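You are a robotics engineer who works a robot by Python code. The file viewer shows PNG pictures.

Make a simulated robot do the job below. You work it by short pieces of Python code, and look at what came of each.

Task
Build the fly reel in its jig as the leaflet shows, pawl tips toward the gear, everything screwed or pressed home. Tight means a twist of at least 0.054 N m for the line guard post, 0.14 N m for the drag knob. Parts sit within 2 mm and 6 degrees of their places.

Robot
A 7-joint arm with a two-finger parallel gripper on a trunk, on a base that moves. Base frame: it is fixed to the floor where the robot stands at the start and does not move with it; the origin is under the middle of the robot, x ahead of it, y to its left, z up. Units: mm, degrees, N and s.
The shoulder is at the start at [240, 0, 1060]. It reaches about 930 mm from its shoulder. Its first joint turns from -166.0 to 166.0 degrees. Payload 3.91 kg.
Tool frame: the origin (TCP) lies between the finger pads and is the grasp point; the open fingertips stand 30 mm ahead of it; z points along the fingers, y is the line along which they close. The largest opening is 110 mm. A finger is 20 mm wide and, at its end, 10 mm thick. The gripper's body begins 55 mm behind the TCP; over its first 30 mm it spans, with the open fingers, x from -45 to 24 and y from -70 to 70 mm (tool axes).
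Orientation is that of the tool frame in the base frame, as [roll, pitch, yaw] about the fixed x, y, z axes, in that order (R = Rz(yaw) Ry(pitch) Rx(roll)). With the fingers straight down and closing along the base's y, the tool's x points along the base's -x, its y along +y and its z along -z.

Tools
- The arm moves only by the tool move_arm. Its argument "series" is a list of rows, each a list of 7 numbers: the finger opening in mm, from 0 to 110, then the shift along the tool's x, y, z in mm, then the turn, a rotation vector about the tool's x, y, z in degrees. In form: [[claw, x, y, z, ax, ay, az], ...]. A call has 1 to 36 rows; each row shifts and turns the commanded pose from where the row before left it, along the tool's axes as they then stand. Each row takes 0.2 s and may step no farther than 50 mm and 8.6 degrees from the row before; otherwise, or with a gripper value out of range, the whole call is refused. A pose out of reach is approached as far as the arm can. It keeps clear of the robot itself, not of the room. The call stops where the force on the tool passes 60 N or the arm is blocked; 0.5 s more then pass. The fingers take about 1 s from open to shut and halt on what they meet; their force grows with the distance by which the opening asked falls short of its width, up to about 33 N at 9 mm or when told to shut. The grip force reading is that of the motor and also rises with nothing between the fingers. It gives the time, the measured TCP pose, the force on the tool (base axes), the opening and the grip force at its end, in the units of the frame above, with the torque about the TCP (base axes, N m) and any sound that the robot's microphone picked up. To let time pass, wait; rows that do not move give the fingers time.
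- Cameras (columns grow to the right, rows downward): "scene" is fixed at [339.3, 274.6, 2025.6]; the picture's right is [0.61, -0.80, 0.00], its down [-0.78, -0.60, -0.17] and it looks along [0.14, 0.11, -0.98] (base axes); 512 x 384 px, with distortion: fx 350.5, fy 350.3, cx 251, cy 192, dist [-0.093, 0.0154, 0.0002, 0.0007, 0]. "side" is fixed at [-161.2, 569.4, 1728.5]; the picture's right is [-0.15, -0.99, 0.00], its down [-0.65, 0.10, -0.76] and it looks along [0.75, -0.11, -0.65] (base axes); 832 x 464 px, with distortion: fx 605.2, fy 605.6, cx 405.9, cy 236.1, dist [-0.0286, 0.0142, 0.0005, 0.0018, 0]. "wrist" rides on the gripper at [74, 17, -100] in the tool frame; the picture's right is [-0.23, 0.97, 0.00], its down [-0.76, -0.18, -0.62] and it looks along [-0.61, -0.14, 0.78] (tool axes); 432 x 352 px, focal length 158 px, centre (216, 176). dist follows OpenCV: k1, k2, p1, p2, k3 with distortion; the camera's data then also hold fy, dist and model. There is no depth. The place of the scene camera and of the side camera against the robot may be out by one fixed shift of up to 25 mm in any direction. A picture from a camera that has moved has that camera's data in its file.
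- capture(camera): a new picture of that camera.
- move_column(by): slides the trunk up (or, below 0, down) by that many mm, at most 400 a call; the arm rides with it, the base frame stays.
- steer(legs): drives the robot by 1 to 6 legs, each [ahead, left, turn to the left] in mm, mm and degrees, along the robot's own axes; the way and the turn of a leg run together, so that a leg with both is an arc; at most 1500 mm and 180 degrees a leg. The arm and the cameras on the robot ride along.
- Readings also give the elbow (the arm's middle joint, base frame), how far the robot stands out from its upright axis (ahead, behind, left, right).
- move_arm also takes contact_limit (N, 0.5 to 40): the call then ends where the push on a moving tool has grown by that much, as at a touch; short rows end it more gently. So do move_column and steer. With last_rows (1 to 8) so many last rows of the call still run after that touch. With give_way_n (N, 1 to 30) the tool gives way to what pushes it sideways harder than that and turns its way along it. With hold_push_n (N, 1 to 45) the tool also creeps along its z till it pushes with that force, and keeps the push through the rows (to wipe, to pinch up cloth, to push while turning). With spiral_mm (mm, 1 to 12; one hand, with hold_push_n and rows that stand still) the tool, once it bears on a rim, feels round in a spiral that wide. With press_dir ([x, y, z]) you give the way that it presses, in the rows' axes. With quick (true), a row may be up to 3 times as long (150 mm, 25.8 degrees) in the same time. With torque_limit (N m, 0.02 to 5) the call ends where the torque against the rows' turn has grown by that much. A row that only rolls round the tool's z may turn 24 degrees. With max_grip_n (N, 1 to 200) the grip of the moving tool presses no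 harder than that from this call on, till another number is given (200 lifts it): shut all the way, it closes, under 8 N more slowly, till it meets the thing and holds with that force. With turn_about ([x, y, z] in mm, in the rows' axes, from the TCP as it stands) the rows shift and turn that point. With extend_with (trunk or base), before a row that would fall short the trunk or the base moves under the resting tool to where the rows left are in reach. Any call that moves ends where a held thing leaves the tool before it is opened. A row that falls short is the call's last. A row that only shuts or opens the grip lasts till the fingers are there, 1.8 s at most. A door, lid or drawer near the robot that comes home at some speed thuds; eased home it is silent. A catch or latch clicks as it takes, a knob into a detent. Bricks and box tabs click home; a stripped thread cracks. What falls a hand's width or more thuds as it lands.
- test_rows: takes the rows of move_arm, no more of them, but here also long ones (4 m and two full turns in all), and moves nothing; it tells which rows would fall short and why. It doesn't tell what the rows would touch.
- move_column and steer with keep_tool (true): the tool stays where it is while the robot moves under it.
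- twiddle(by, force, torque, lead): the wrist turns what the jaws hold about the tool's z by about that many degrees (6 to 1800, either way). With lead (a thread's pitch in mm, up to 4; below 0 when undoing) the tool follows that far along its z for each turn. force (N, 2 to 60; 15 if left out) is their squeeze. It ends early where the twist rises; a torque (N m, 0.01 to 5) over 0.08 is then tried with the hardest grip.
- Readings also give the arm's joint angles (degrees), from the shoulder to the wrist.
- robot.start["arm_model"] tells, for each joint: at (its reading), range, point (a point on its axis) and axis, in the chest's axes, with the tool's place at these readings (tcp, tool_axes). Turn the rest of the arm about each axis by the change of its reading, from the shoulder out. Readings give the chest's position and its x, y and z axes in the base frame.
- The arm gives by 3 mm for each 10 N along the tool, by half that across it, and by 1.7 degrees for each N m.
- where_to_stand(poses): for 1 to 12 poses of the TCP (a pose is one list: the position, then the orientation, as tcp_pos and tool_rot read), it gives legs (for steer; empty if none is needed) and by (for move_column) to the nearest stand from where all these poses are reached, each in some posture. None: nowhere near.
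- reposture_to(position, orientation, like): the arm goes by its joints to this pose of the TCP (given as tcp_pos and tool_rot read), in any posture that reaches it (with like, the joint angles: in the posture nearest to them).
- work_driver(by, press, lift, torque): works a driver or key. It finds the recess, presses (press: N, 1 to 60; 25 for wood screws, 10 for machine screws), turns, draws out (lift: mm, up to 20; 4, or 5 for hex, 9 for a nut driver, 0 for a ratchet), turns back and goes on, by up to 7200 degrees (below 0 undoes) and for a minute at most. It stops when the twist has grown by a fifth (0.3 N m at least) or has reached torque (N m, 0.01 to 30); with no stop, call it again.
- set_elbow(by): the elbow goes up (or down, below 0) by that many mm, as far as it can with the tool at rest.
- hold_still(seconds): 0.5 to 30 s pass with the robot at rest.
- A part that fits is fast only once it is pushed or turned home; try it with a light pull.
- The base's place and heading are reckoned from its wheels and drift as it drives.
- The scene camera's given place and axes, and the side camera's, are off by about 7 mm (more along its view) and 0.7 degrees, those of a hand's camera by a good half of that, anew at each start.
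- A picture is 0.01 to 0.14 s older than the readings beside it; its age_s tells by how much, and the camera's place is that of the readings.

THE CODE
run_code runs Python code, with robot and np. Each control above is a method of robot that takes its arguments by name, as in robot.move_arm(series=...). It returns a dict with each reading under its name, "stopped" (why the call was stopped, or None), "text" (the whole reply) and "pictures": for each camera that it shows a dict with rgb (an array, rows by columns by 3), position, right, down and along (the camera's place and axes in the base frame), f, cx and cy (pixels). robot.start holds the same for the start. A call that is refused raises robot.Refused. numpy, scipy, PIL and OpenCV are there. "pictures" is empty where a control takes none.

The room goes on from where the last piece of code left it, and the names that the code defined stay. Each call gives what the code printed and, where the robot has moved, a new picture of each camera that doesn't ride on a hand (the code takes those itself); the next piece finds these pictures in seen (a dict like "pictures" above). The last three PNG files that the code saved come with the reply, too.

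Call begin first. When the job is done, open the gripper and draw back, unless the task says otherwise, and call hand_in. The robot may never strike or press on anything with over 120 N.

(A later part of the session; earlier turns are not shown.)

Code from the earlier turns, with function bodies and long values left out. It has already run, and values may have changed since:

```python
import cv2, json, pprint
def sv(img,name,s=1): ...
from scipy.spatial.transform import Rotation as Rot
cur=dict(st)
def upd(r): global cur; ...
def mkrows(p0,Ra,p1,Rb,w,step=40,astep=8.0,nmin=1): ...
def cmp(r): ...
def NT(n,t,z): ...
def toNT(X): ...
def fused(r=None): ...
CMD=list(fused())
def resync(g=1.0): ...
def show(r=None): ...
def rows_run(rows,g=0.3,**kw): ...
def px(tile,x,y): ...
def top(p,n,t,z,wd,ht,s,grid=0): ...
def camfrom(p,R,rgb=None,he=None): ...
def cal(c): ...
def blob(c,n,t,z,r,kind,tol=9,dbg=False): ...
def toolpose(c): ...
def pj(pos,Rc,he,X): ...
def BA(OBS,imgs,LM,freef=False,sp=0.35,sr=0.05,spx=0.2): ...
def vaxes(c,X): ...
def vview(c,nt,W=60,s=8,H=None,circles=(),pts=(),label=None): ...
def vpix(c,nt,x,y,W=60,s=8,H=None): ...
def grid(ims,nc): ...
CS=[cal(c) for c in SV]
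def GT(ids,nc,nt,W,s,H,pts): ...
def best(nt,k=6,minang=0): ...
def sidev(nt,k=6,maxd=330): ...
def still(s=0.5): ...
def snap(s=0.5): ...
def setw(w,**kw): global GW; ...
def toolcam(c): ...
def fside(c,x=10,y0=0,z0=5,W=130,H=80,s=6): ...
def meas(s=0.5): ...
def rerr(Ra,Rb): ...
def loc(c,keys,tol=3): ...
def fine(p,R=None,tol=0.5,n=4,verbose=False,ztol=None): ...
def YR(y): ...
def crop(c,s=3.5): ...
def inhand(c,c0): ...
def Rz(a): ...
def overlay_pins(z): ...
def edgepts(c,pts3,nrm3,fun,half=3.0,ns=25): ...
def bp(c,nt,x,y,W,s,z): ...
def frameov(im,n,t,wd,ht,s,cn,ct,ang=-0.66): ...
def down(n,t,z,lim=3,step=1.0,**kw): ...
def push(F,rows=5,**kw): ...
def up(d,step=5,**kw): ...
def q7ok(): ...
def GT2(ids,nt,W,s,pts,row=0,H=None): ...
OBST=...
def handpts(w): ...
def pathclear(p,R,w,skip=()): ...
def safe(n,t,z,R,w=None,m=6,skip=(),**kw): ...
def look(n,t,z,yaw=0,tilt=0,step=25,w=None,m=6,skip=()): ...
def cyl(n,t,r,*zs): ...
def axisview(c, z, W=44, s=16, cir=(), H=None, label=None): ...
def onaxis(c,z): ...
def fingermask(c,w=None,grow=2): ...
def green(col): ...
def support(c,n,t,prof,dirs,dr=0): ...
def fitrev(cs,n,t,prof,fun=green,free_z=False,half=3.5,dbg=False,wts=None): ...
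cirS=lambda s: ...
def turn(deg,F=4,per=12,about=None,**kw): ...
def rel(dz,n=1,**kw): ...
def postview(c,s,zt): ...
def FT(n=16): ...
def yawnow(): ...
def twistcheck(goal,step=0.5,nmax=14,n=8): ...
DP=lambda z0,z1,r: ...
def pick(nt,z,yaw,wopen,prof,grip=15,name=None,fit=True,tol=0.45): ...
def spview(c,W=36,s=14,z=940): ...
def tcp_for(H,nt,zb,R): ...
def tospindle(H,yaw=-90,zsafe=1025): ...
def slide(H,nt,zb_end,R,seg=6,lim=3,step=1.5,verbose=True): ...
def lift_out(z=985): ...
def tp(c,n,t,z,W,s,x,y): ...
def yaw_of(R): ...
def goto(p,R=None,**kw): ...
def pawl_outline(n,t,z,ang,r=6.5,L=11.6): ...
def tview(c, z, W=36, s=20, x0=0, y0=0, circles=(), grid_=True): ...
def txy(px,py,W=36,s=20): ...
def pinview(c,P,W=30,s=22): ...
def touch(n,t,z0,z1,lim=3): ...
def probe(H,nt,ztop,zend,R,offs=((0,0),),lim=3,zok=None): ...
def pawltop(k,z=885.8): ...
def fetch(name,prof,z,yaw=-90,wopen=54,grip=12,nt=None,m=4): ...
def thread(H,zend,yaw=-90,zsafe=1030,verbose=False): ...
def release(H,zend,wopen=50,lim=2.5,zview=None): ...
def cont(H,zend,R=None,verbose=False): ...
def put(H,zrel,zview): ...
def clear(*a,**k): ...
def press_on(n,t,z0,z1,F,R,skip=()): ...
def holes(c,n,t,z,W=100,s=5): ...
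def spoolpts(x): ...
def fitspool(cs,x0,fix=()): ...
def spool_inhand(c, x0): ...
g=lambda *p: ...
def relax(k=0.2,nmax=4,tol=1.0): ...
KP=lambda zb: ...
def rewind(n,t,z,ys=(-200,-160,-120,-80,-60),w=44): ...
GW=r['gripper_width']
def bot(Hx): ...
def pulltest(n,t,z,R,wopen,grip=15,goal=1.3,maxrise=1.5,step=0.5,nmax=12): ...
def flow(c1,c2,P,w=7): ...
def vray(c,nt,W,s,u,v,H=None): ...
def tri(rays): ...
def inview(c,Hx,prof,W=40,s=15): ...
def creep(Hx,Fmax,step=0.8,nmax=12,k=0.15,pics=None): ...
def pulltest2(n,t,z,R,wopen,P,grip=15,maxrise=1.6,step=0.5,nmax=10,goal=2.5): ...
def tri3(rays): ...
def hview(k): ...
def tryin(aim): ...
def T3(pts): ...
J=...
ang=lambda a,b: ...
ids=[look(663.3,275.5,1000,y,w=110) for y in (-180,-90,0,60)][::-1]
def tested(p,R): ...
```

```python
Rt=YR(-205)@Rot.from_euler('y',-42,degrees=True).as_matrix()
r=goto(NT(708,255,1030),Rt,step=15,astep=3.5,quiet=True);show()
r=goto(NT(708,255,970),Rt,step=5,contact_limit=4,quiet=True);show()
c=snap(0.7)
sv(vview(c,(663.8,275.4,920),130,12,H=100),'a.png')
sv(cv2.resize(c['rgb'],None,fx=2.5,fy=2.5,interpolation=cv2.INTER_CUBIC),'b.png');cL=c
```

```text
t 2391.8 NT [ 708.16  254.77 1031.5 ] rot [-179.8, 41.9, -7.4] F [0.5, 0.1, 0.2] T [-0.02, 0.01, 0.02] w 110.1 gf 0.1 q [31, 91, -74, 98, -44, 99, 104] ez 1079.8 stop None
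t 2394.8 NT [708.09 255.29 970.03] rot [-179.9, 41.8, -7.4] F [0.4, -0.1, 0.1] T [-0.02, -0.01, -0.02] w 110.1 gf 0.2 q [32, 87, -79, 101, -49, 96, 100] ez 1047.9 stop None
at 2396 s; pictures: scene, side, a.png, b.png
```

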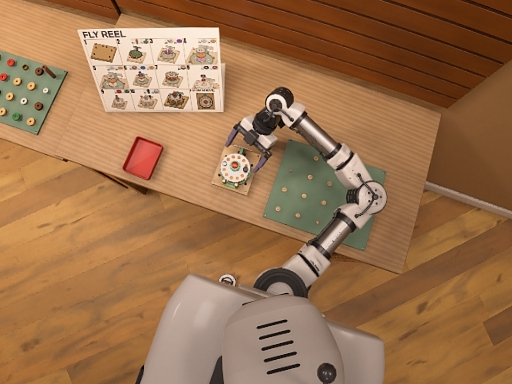

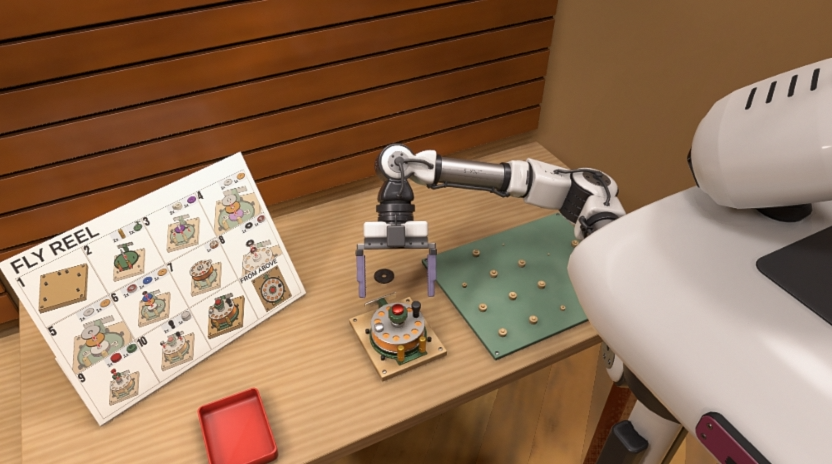

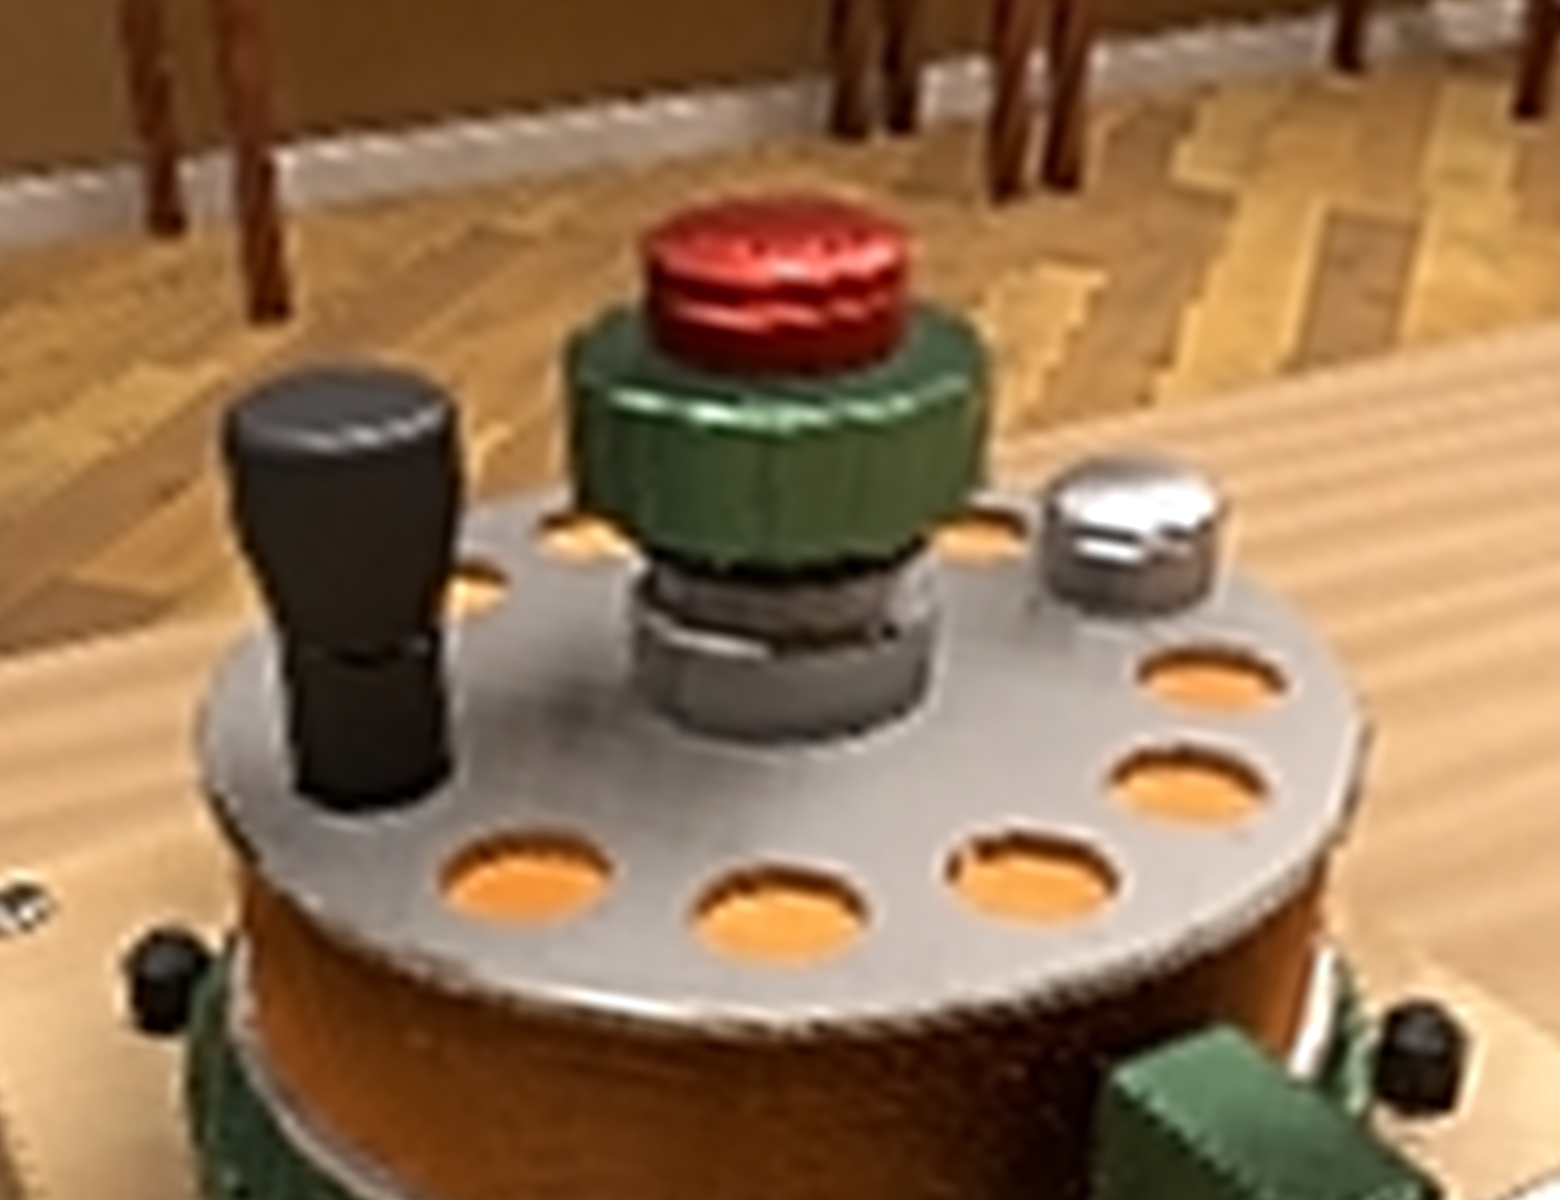

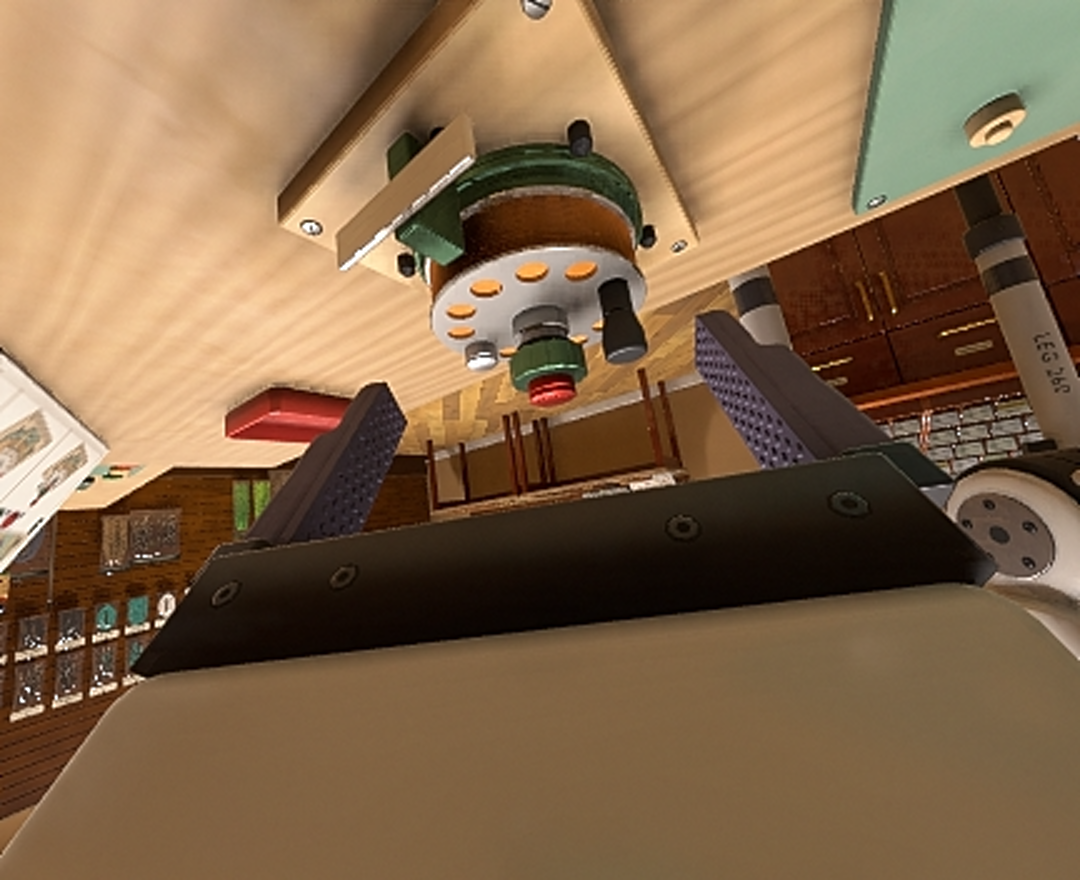

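```python
C=(663.8,275.4)
cir=[(*C,914.3,48),(*C,914.3,13),(*C,921.6,13),(*C,930.5,16.7),(*C,943.5,16.7),(*C,943.7,10.5),(664.6,311.3,914.3,8.05),(663,239.5,914.3,5.8)]
sv(vview(cL,(663.8,275.4,925),110,14,H=75,circles=cir),'a.png')
r=goto(NT(708,255,1030),Rt,step=10,quiet=True)
r=goto(NT(695,245,1040),YR(-205),step=15,astep=3.5,quiet=True);show()
```

```text
t 2400.1 NT [ 693.99  244.12 1041.56] rot [-180.0, -0.2, -7.3] F [0.0, 0.7, 0.2] T [-0.01, -0.04, 0.01] w 110.1 gf 0.1 q [32, 109, -73, 116, -65, 96, 113] ez 1195.0 stop None
at 2400 s; pictures: scene, side, a.png
```

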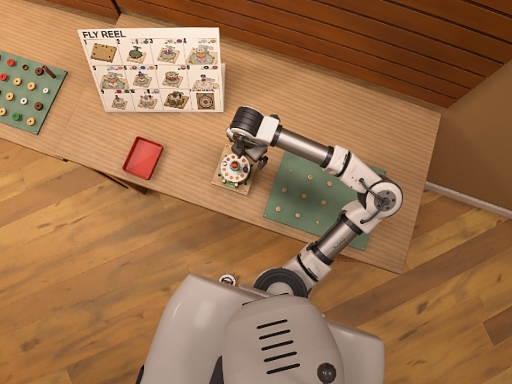

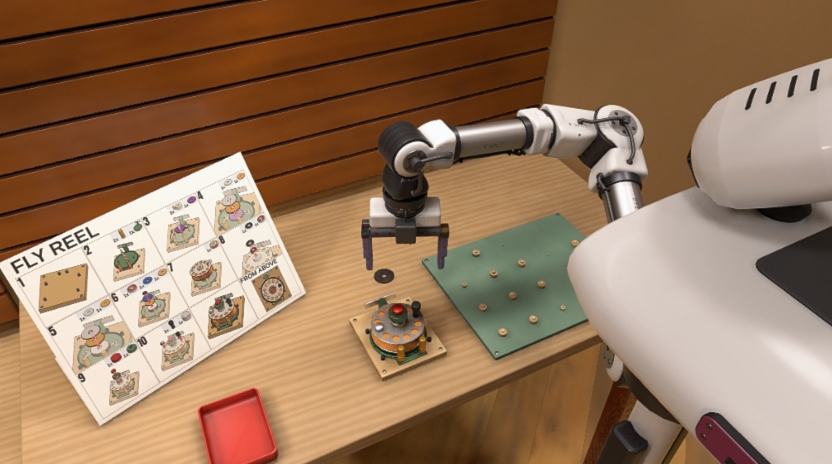

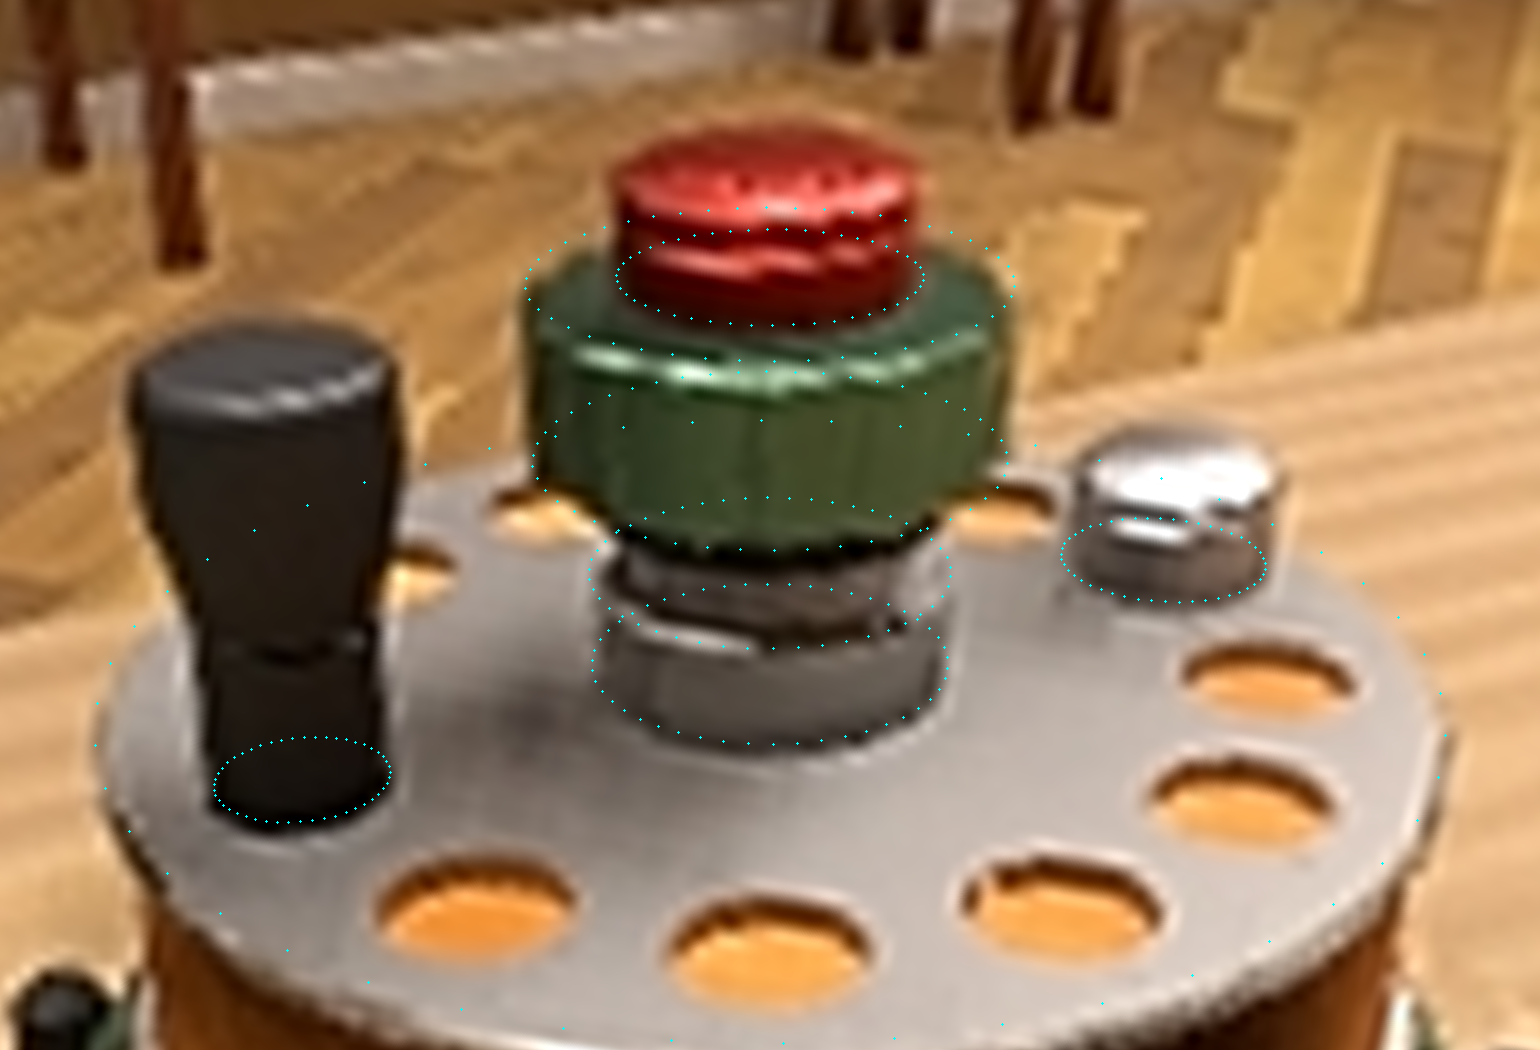

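```python
R=YR(-101)
safe(680,260,1030,YR(-150),w=110);safe(663.8,275.4,1010,R,w=44)
print(clear(NT(663.8,275.4,963),R,44,skip=('knob','red','hub','spindle','spool','gear')))
down(663.8,275.4,964.5,step=3,lim=3,quiet=True);assert not cur['stopped']
c0=fine(NT(663.8,275.4,963),R,tol=0.4,n=4,ztol=0.8)
F0,T0,_=FT(14)
setw(38.5);setw(0,max_grip_n=200);y0=yawnow();F,T,_=FT(10);print('gripped',cur['gripper_width'],F,T-T0);cA=snap()
for i in range(16):
    upd(robot.move_arm(series=[[0,0,0,0,0,0,0.35]]));F,T,sd=FT(10);print('  ',i,F,'Tz %.3f'%(T[2]-T0[2]),'turned',round(y0-yawnow(),1),cur['gripper_width'])
    if T[2]-T0[2]>0.175: break
print(FT(20)[1]-T0);resync(1);cB=snap()
sv(np.hstack([vview(k,(664,275.4,925),150,4) for k in (c0,cA,cB)]),'a.png')
```

```text
(20.7, 'handle')
fine 1 err [-0.12 -0.17  0.62] [ 0.03  0.04 -0.  ] img 396
gripped 32.0 [-0.28 -0.16  0.19] [-0.01  0.02  0.01]
   0 [ 0.32  0.07 -0.24] Tz 0.074 turned 0.3 32.0
   1 [0.19 0.34 0.2 ] Tz 0.062 turned 0.3 32.0
   2 [-0.04  0.1  -0.09] Tz 0.080 turned 0.7 32.0
   3 [-0.08  0.64 -0.03] Tz 0.128 turned 1.0 32.0
   4 [ 0.36  1.92 -0.08] Tz 0.135 turned 1.3 32.0
   5 [-1.12  2.94 -0.28] Tz 0.226 turned 1.5 32.0
[0.06 0.04 0.2 ]
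at 2448 s; pictures: scene, side, a.png
```

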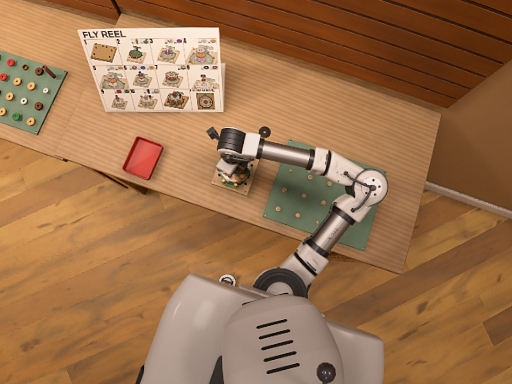

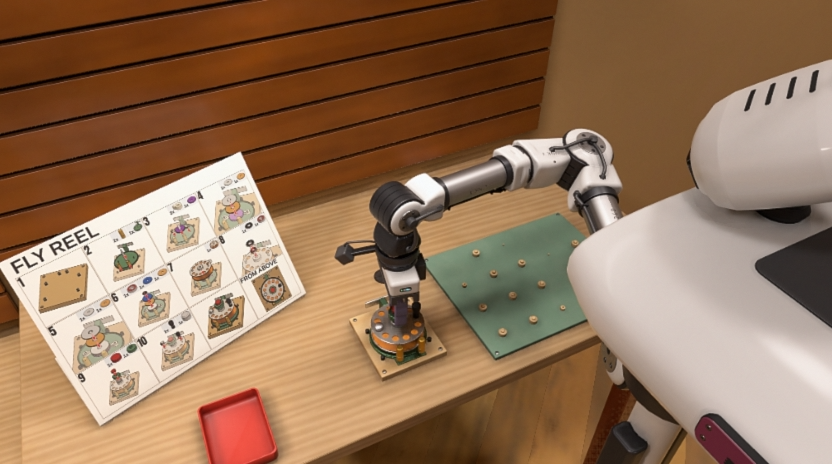

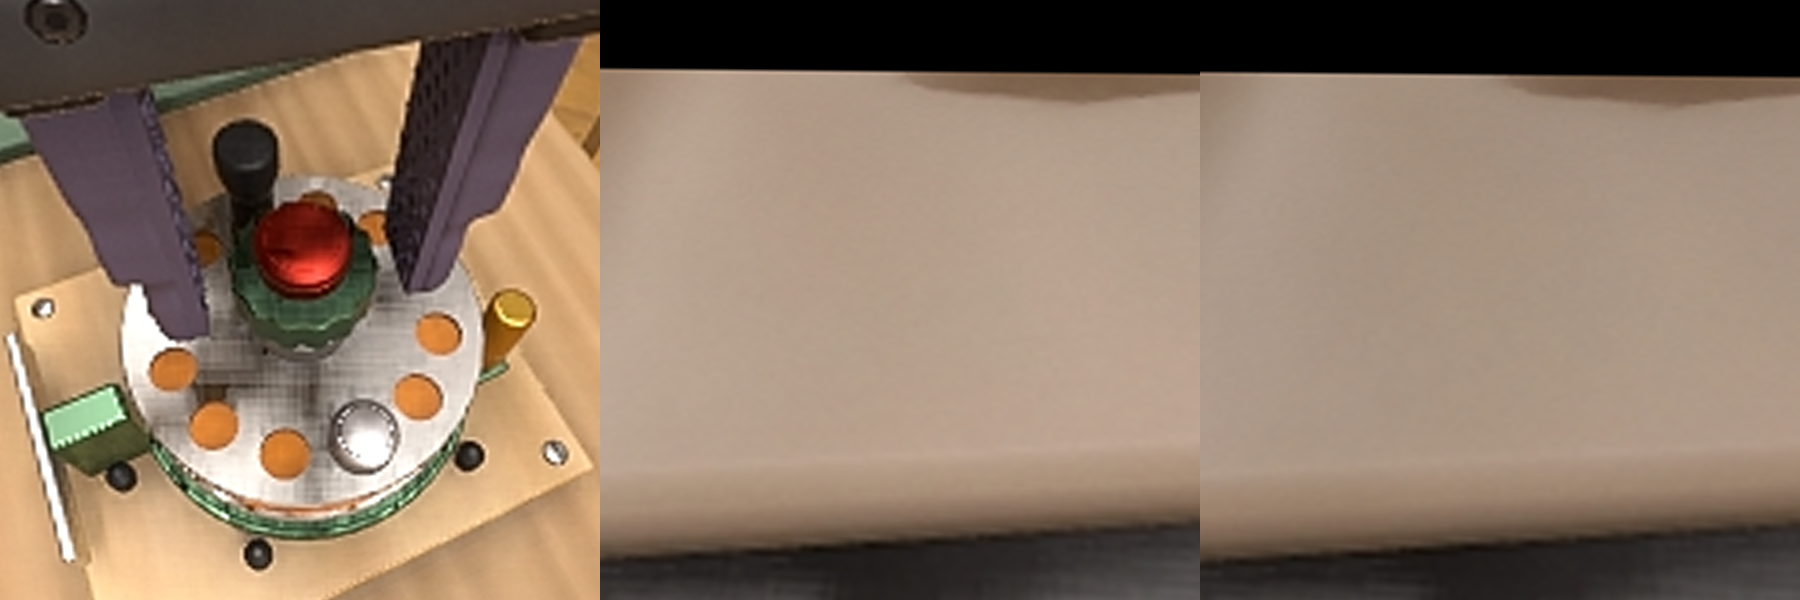

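```python
print(cur['tcp_pos'],cur['tool_rot'],fused()[0],CMD[0],c0['tp'],cA['tp'],cB['tp'])
sv(cv2.resize(cB['rgb'],None,fx=2,fy=2,interpolation=cv2.INTER_CUBIC),'a.png')
```

```text
[542.4, 469.2, 963.4] [-179.9, -0.3, 94.9] [547.52 739.92 879.28] [547.52 739.92 879.28] [543.69 469.7  963.62] [540.41 680.6  897.47] [546.64 680.27 897.64]
at 2448 s; pictures: a.png
```

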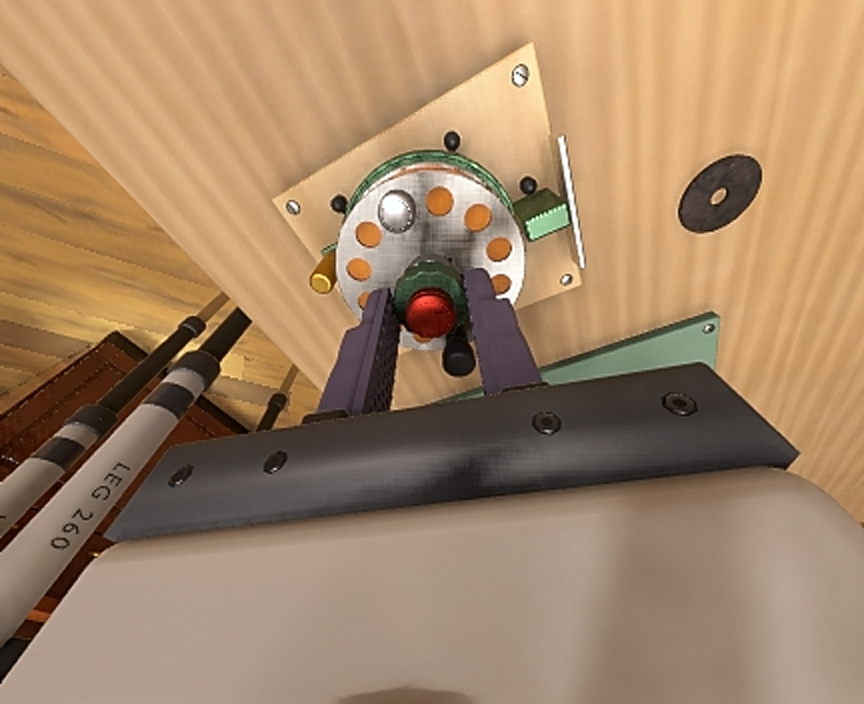

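```python
Tz0=T0[2]
T0=np.array(robot.start['arm_model']['tcp'],float)
print(fused()[0],cur['tcp_pos']);assert np.linalg.norm(fused()[0]-cur['tcp_pos'])<3
resync(1);print(toNT(CMD[0]))
for i in range(3):
    upd(robot.move_arm(series=[[0,0,0,0,0,0,-0.3]]));F,T,sd=FT(10);print('  ',i,F,'Tz %.3f'%(T[2]-Tz0),'turned',round(y0-yawnow(),1),toNT(fused()[0]))
    if T[2]-Tz0<0.02: break
resync(1);cB=snap();print(toNT(cB['tp']))
fitspool([cB],[663,275.5,914.3,-92,35.95],fix=(2,4));fitspool([c0],[663,275.5,914.3,-92,35.95],fix=(2,4))
```

```text
[543.39 469.17 963.15] [542.4, 469.2, 963.4]
[663.22 274.82 963.15]
   0 [-1.16  2.75  0.04] Tz 0.193 turned 1.6 [663.22 274.82 963.15]
   1 [-1.74  1.14 -0.13] Tz 0.096 turned 1.2 [663.06 275.34 962.91]
   2 [-0.34  0.11 -0.29] Tz 0.034 turned 1.2 [663.19 275.22 963.1 ]
[663.4  275.08 963.16]
spool [663.66 275.58 914.3  -92.5   35.95] [5] rms 0.07
spool [663.36 275.77 914.3  -91.45  35.95] [5] rms 0.16
at 2459 s; pictures: scene, side
```

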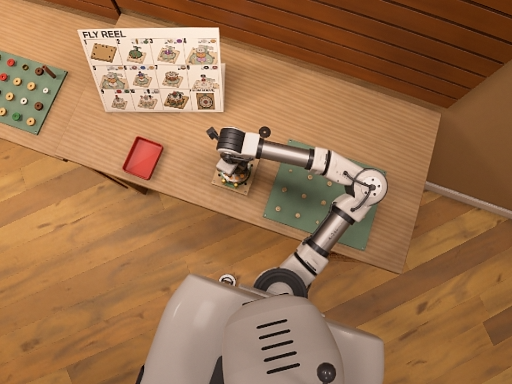

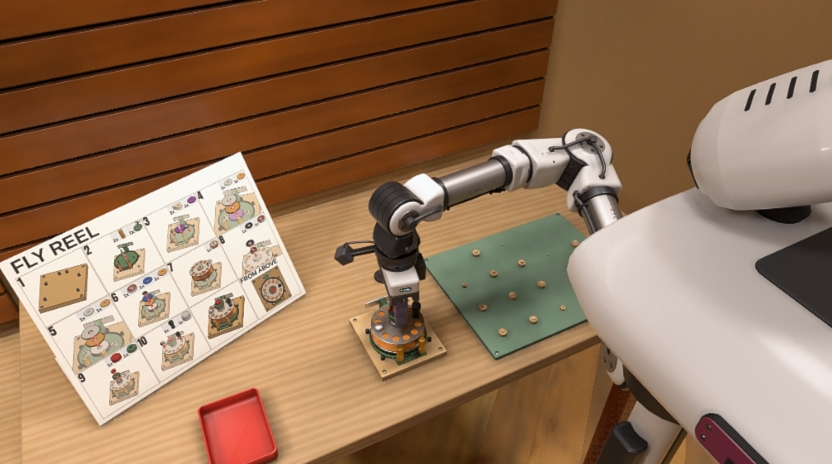

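```python
for i in range(2):
    upd(robot.move_arm(series=[[0,0,0,0,0,0,-0.3]]));F,T,sd=FT(10);print('  ',i,F,'Tz %.3f'%(T[2]-Tz0),'turned',round(y0-yawnow(),1),toNT(fused()[0]))
    if T[2]-Tz0<-0.035: break
resync(1);setw(46);print(FT(6)[0]);lift_out(1010)
ids=[look(663.3,275.5,1000,y,w=110) for y in (-90,-180)]+[look(663.3,275.5,1000,y,w=110) for y in (-90,0)][1:]
x=fitspool([CS[i] for i in ids],[663,275.5,914.3,-92,35.95],fix=(4,))
sv(np.hstack([vview(CS[i],(670,275.5,905),160,3.8,H=150,pts=[J[k][0] for k in ('--','+-','-+','++','s+')]+[(611.3,296.9,914.7),(610.8,254.9,914.7)]) for i in ids]),'a.png')
```

```text
0 [-1.51  1.19 -0.05] Tz 0.045 turned 0.7 [663.52 274.97 963.2 ]
   1 [-1.37  1.02  0.31] Tz 0.052 turned 0.7 [663.52 274.97 963.2 ]
[-0.12  0.13  0.18]
400 (663.3, 275.5, 1000, -90) [ 26. 102. -74. 120. -71.  97.   7.] 1147.4
401 (663.3, 275.5, 1000, -180) [ 28. 110. -78. 120. -67.  90.  94.] 1187.6
402 (663.3, 275.5, 1000, -90) [ 26. 101. -73. 120. -72.  99.   8.] 1139.9
403 (663.3, 275.5, 1000, 0) [ 26. 102. -74. 121. -72.  98. -83.] 1147.4
spool [663.7  275.2  914.   -91.91  35.95] [9, 4, 9] rms 0.24
at 2485 s; pictures: scene, side, a.png
```

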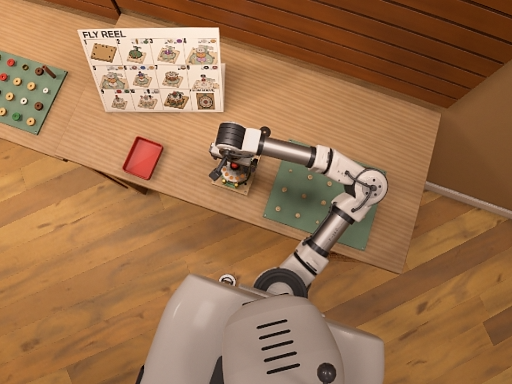

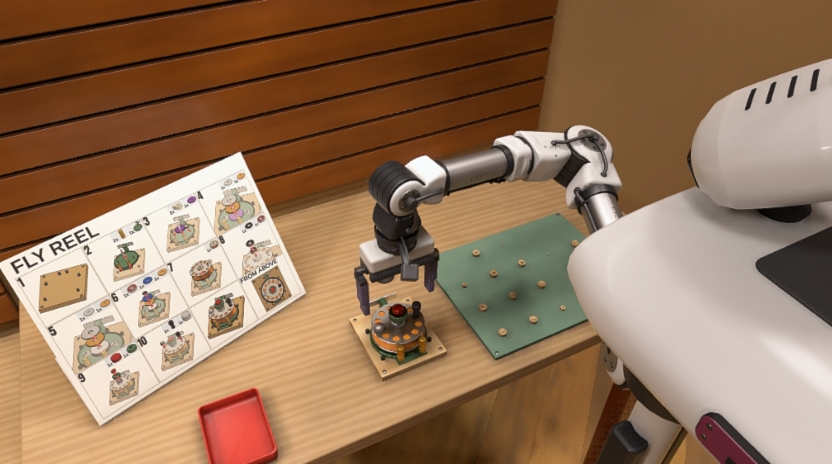

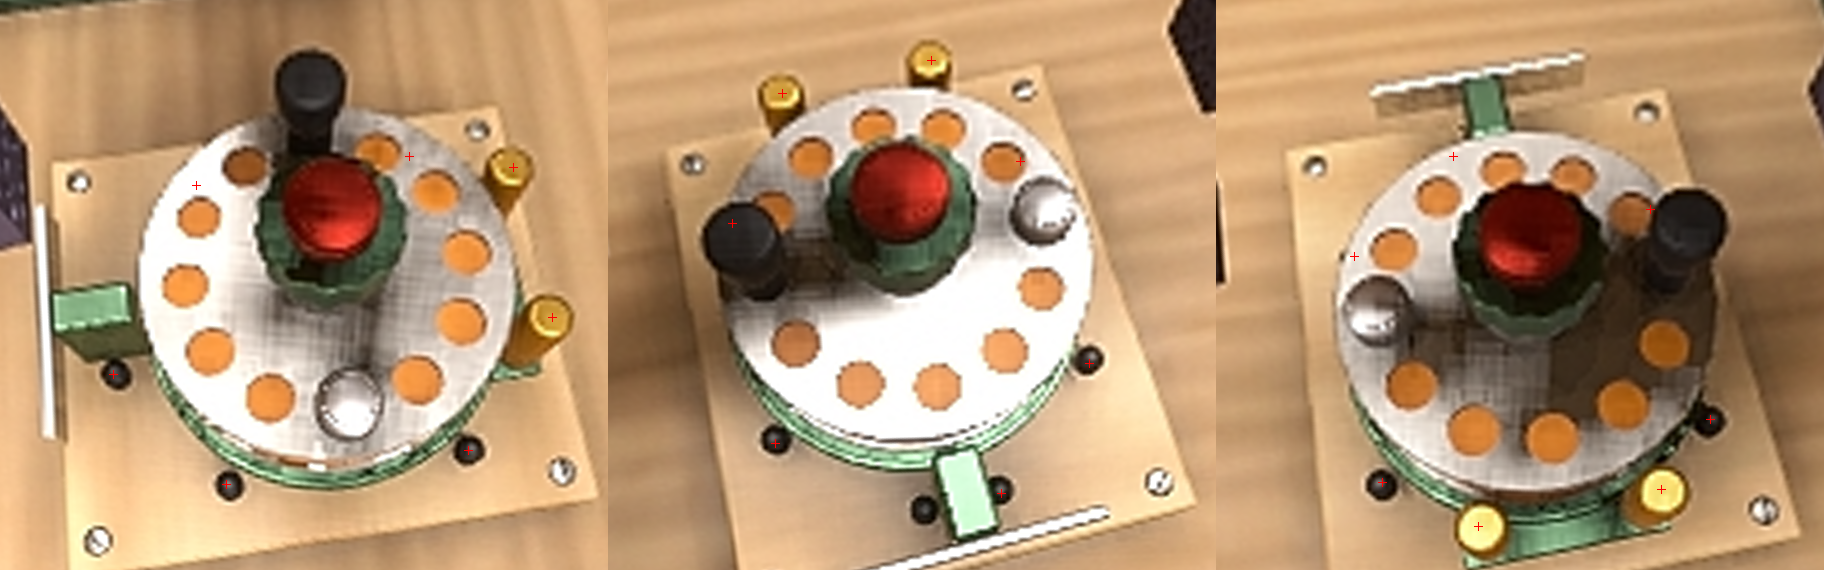

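```python
safe(663,275,1080,YR(-30),w=110);safe(690,20,1100,YR(-60));c=snap();show()
sv(top(c,690,0,875,330,330,2.6,grid=50),'a.png')
safe(620,0,1150,YR(-60));show()
s0=robot.start['pictures']['side']['rgb'];s1=robot.capture(camera='side')['pictures']['side']['rgb']
sv(np.vstack([s0,s1]),'b.png')
```

```text
t 2489.5 NT [ 691.24   20.56 1099.95] rot [179.8, 0.0, 137.9] F [0.3, 0.0, 0.9] T [0.05, 0.0, 0.0] w 109.9 gf 0.0 q [68, 107, -59, 120, -59, 106, -60] ez 1183.8 stop None
t 2490.8 NT [ 620.9     1.07 1151.57] rot [179.8, 0.0, 137.9] F [0.8, -0.5, 0.0] T [0.02, 0.0, 0.0] w 109.9 gf 0.1 q [79, 110, -48, 123, -47, 110, -60] ez 1212.2 stop None
at 2491 s; pictures: scene, side, a.png, b.png
```

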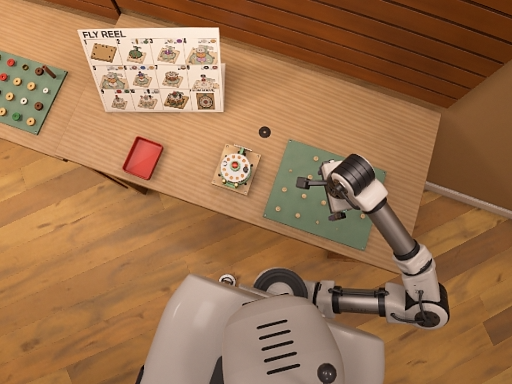

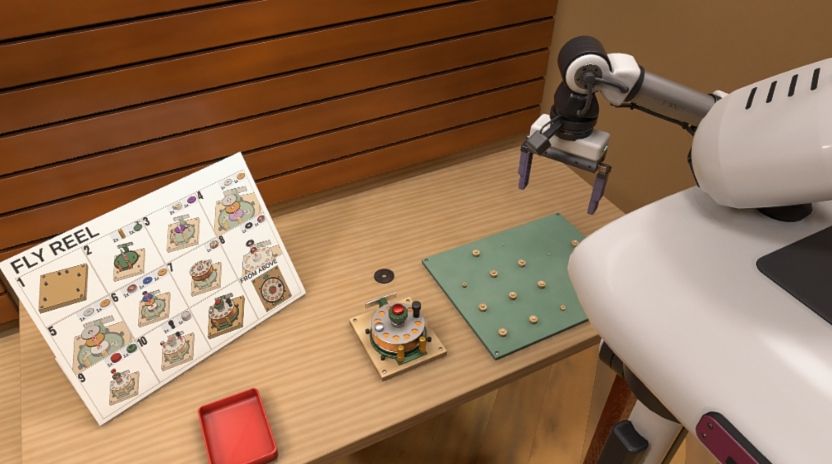

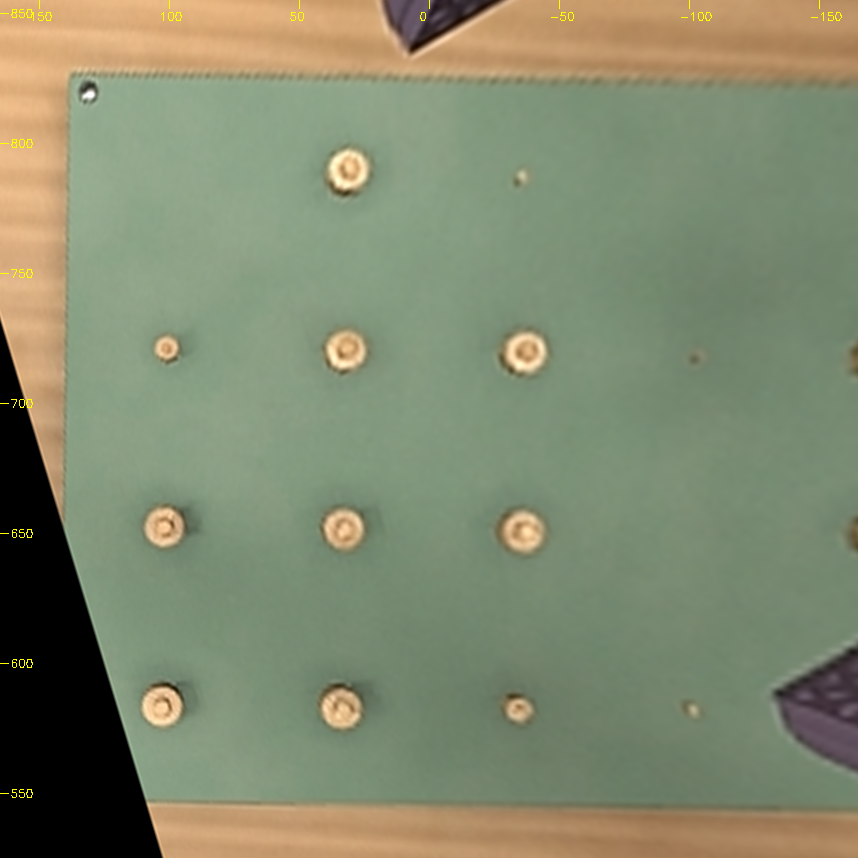

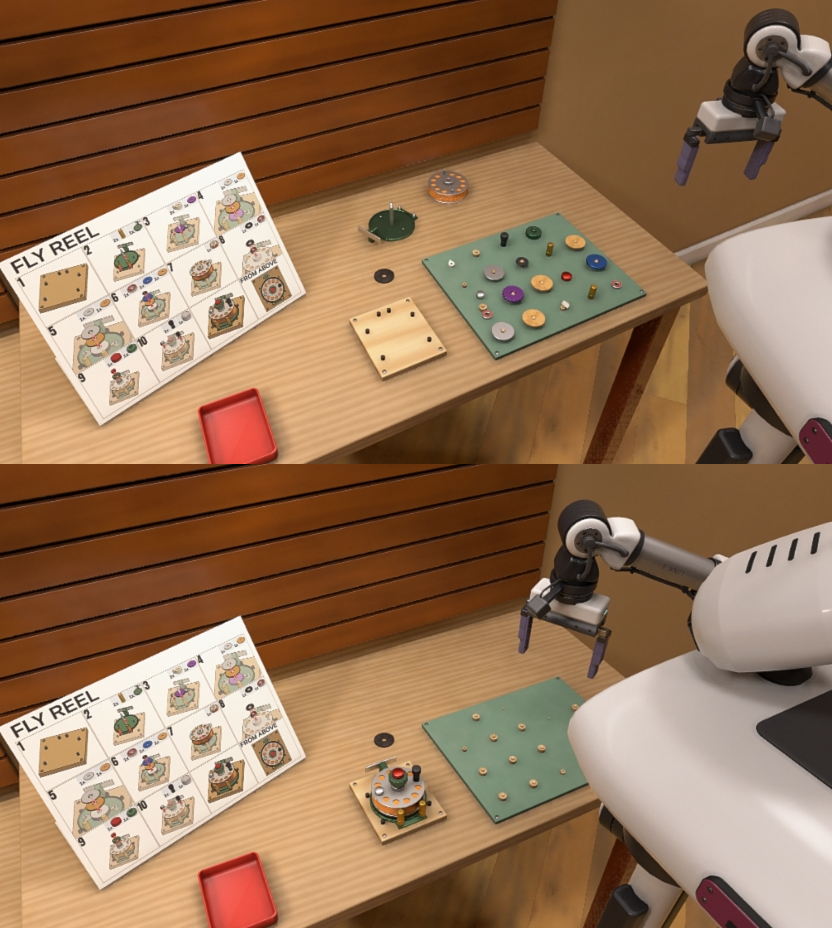

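Request:
hand_in()

```text
Handed in.
```

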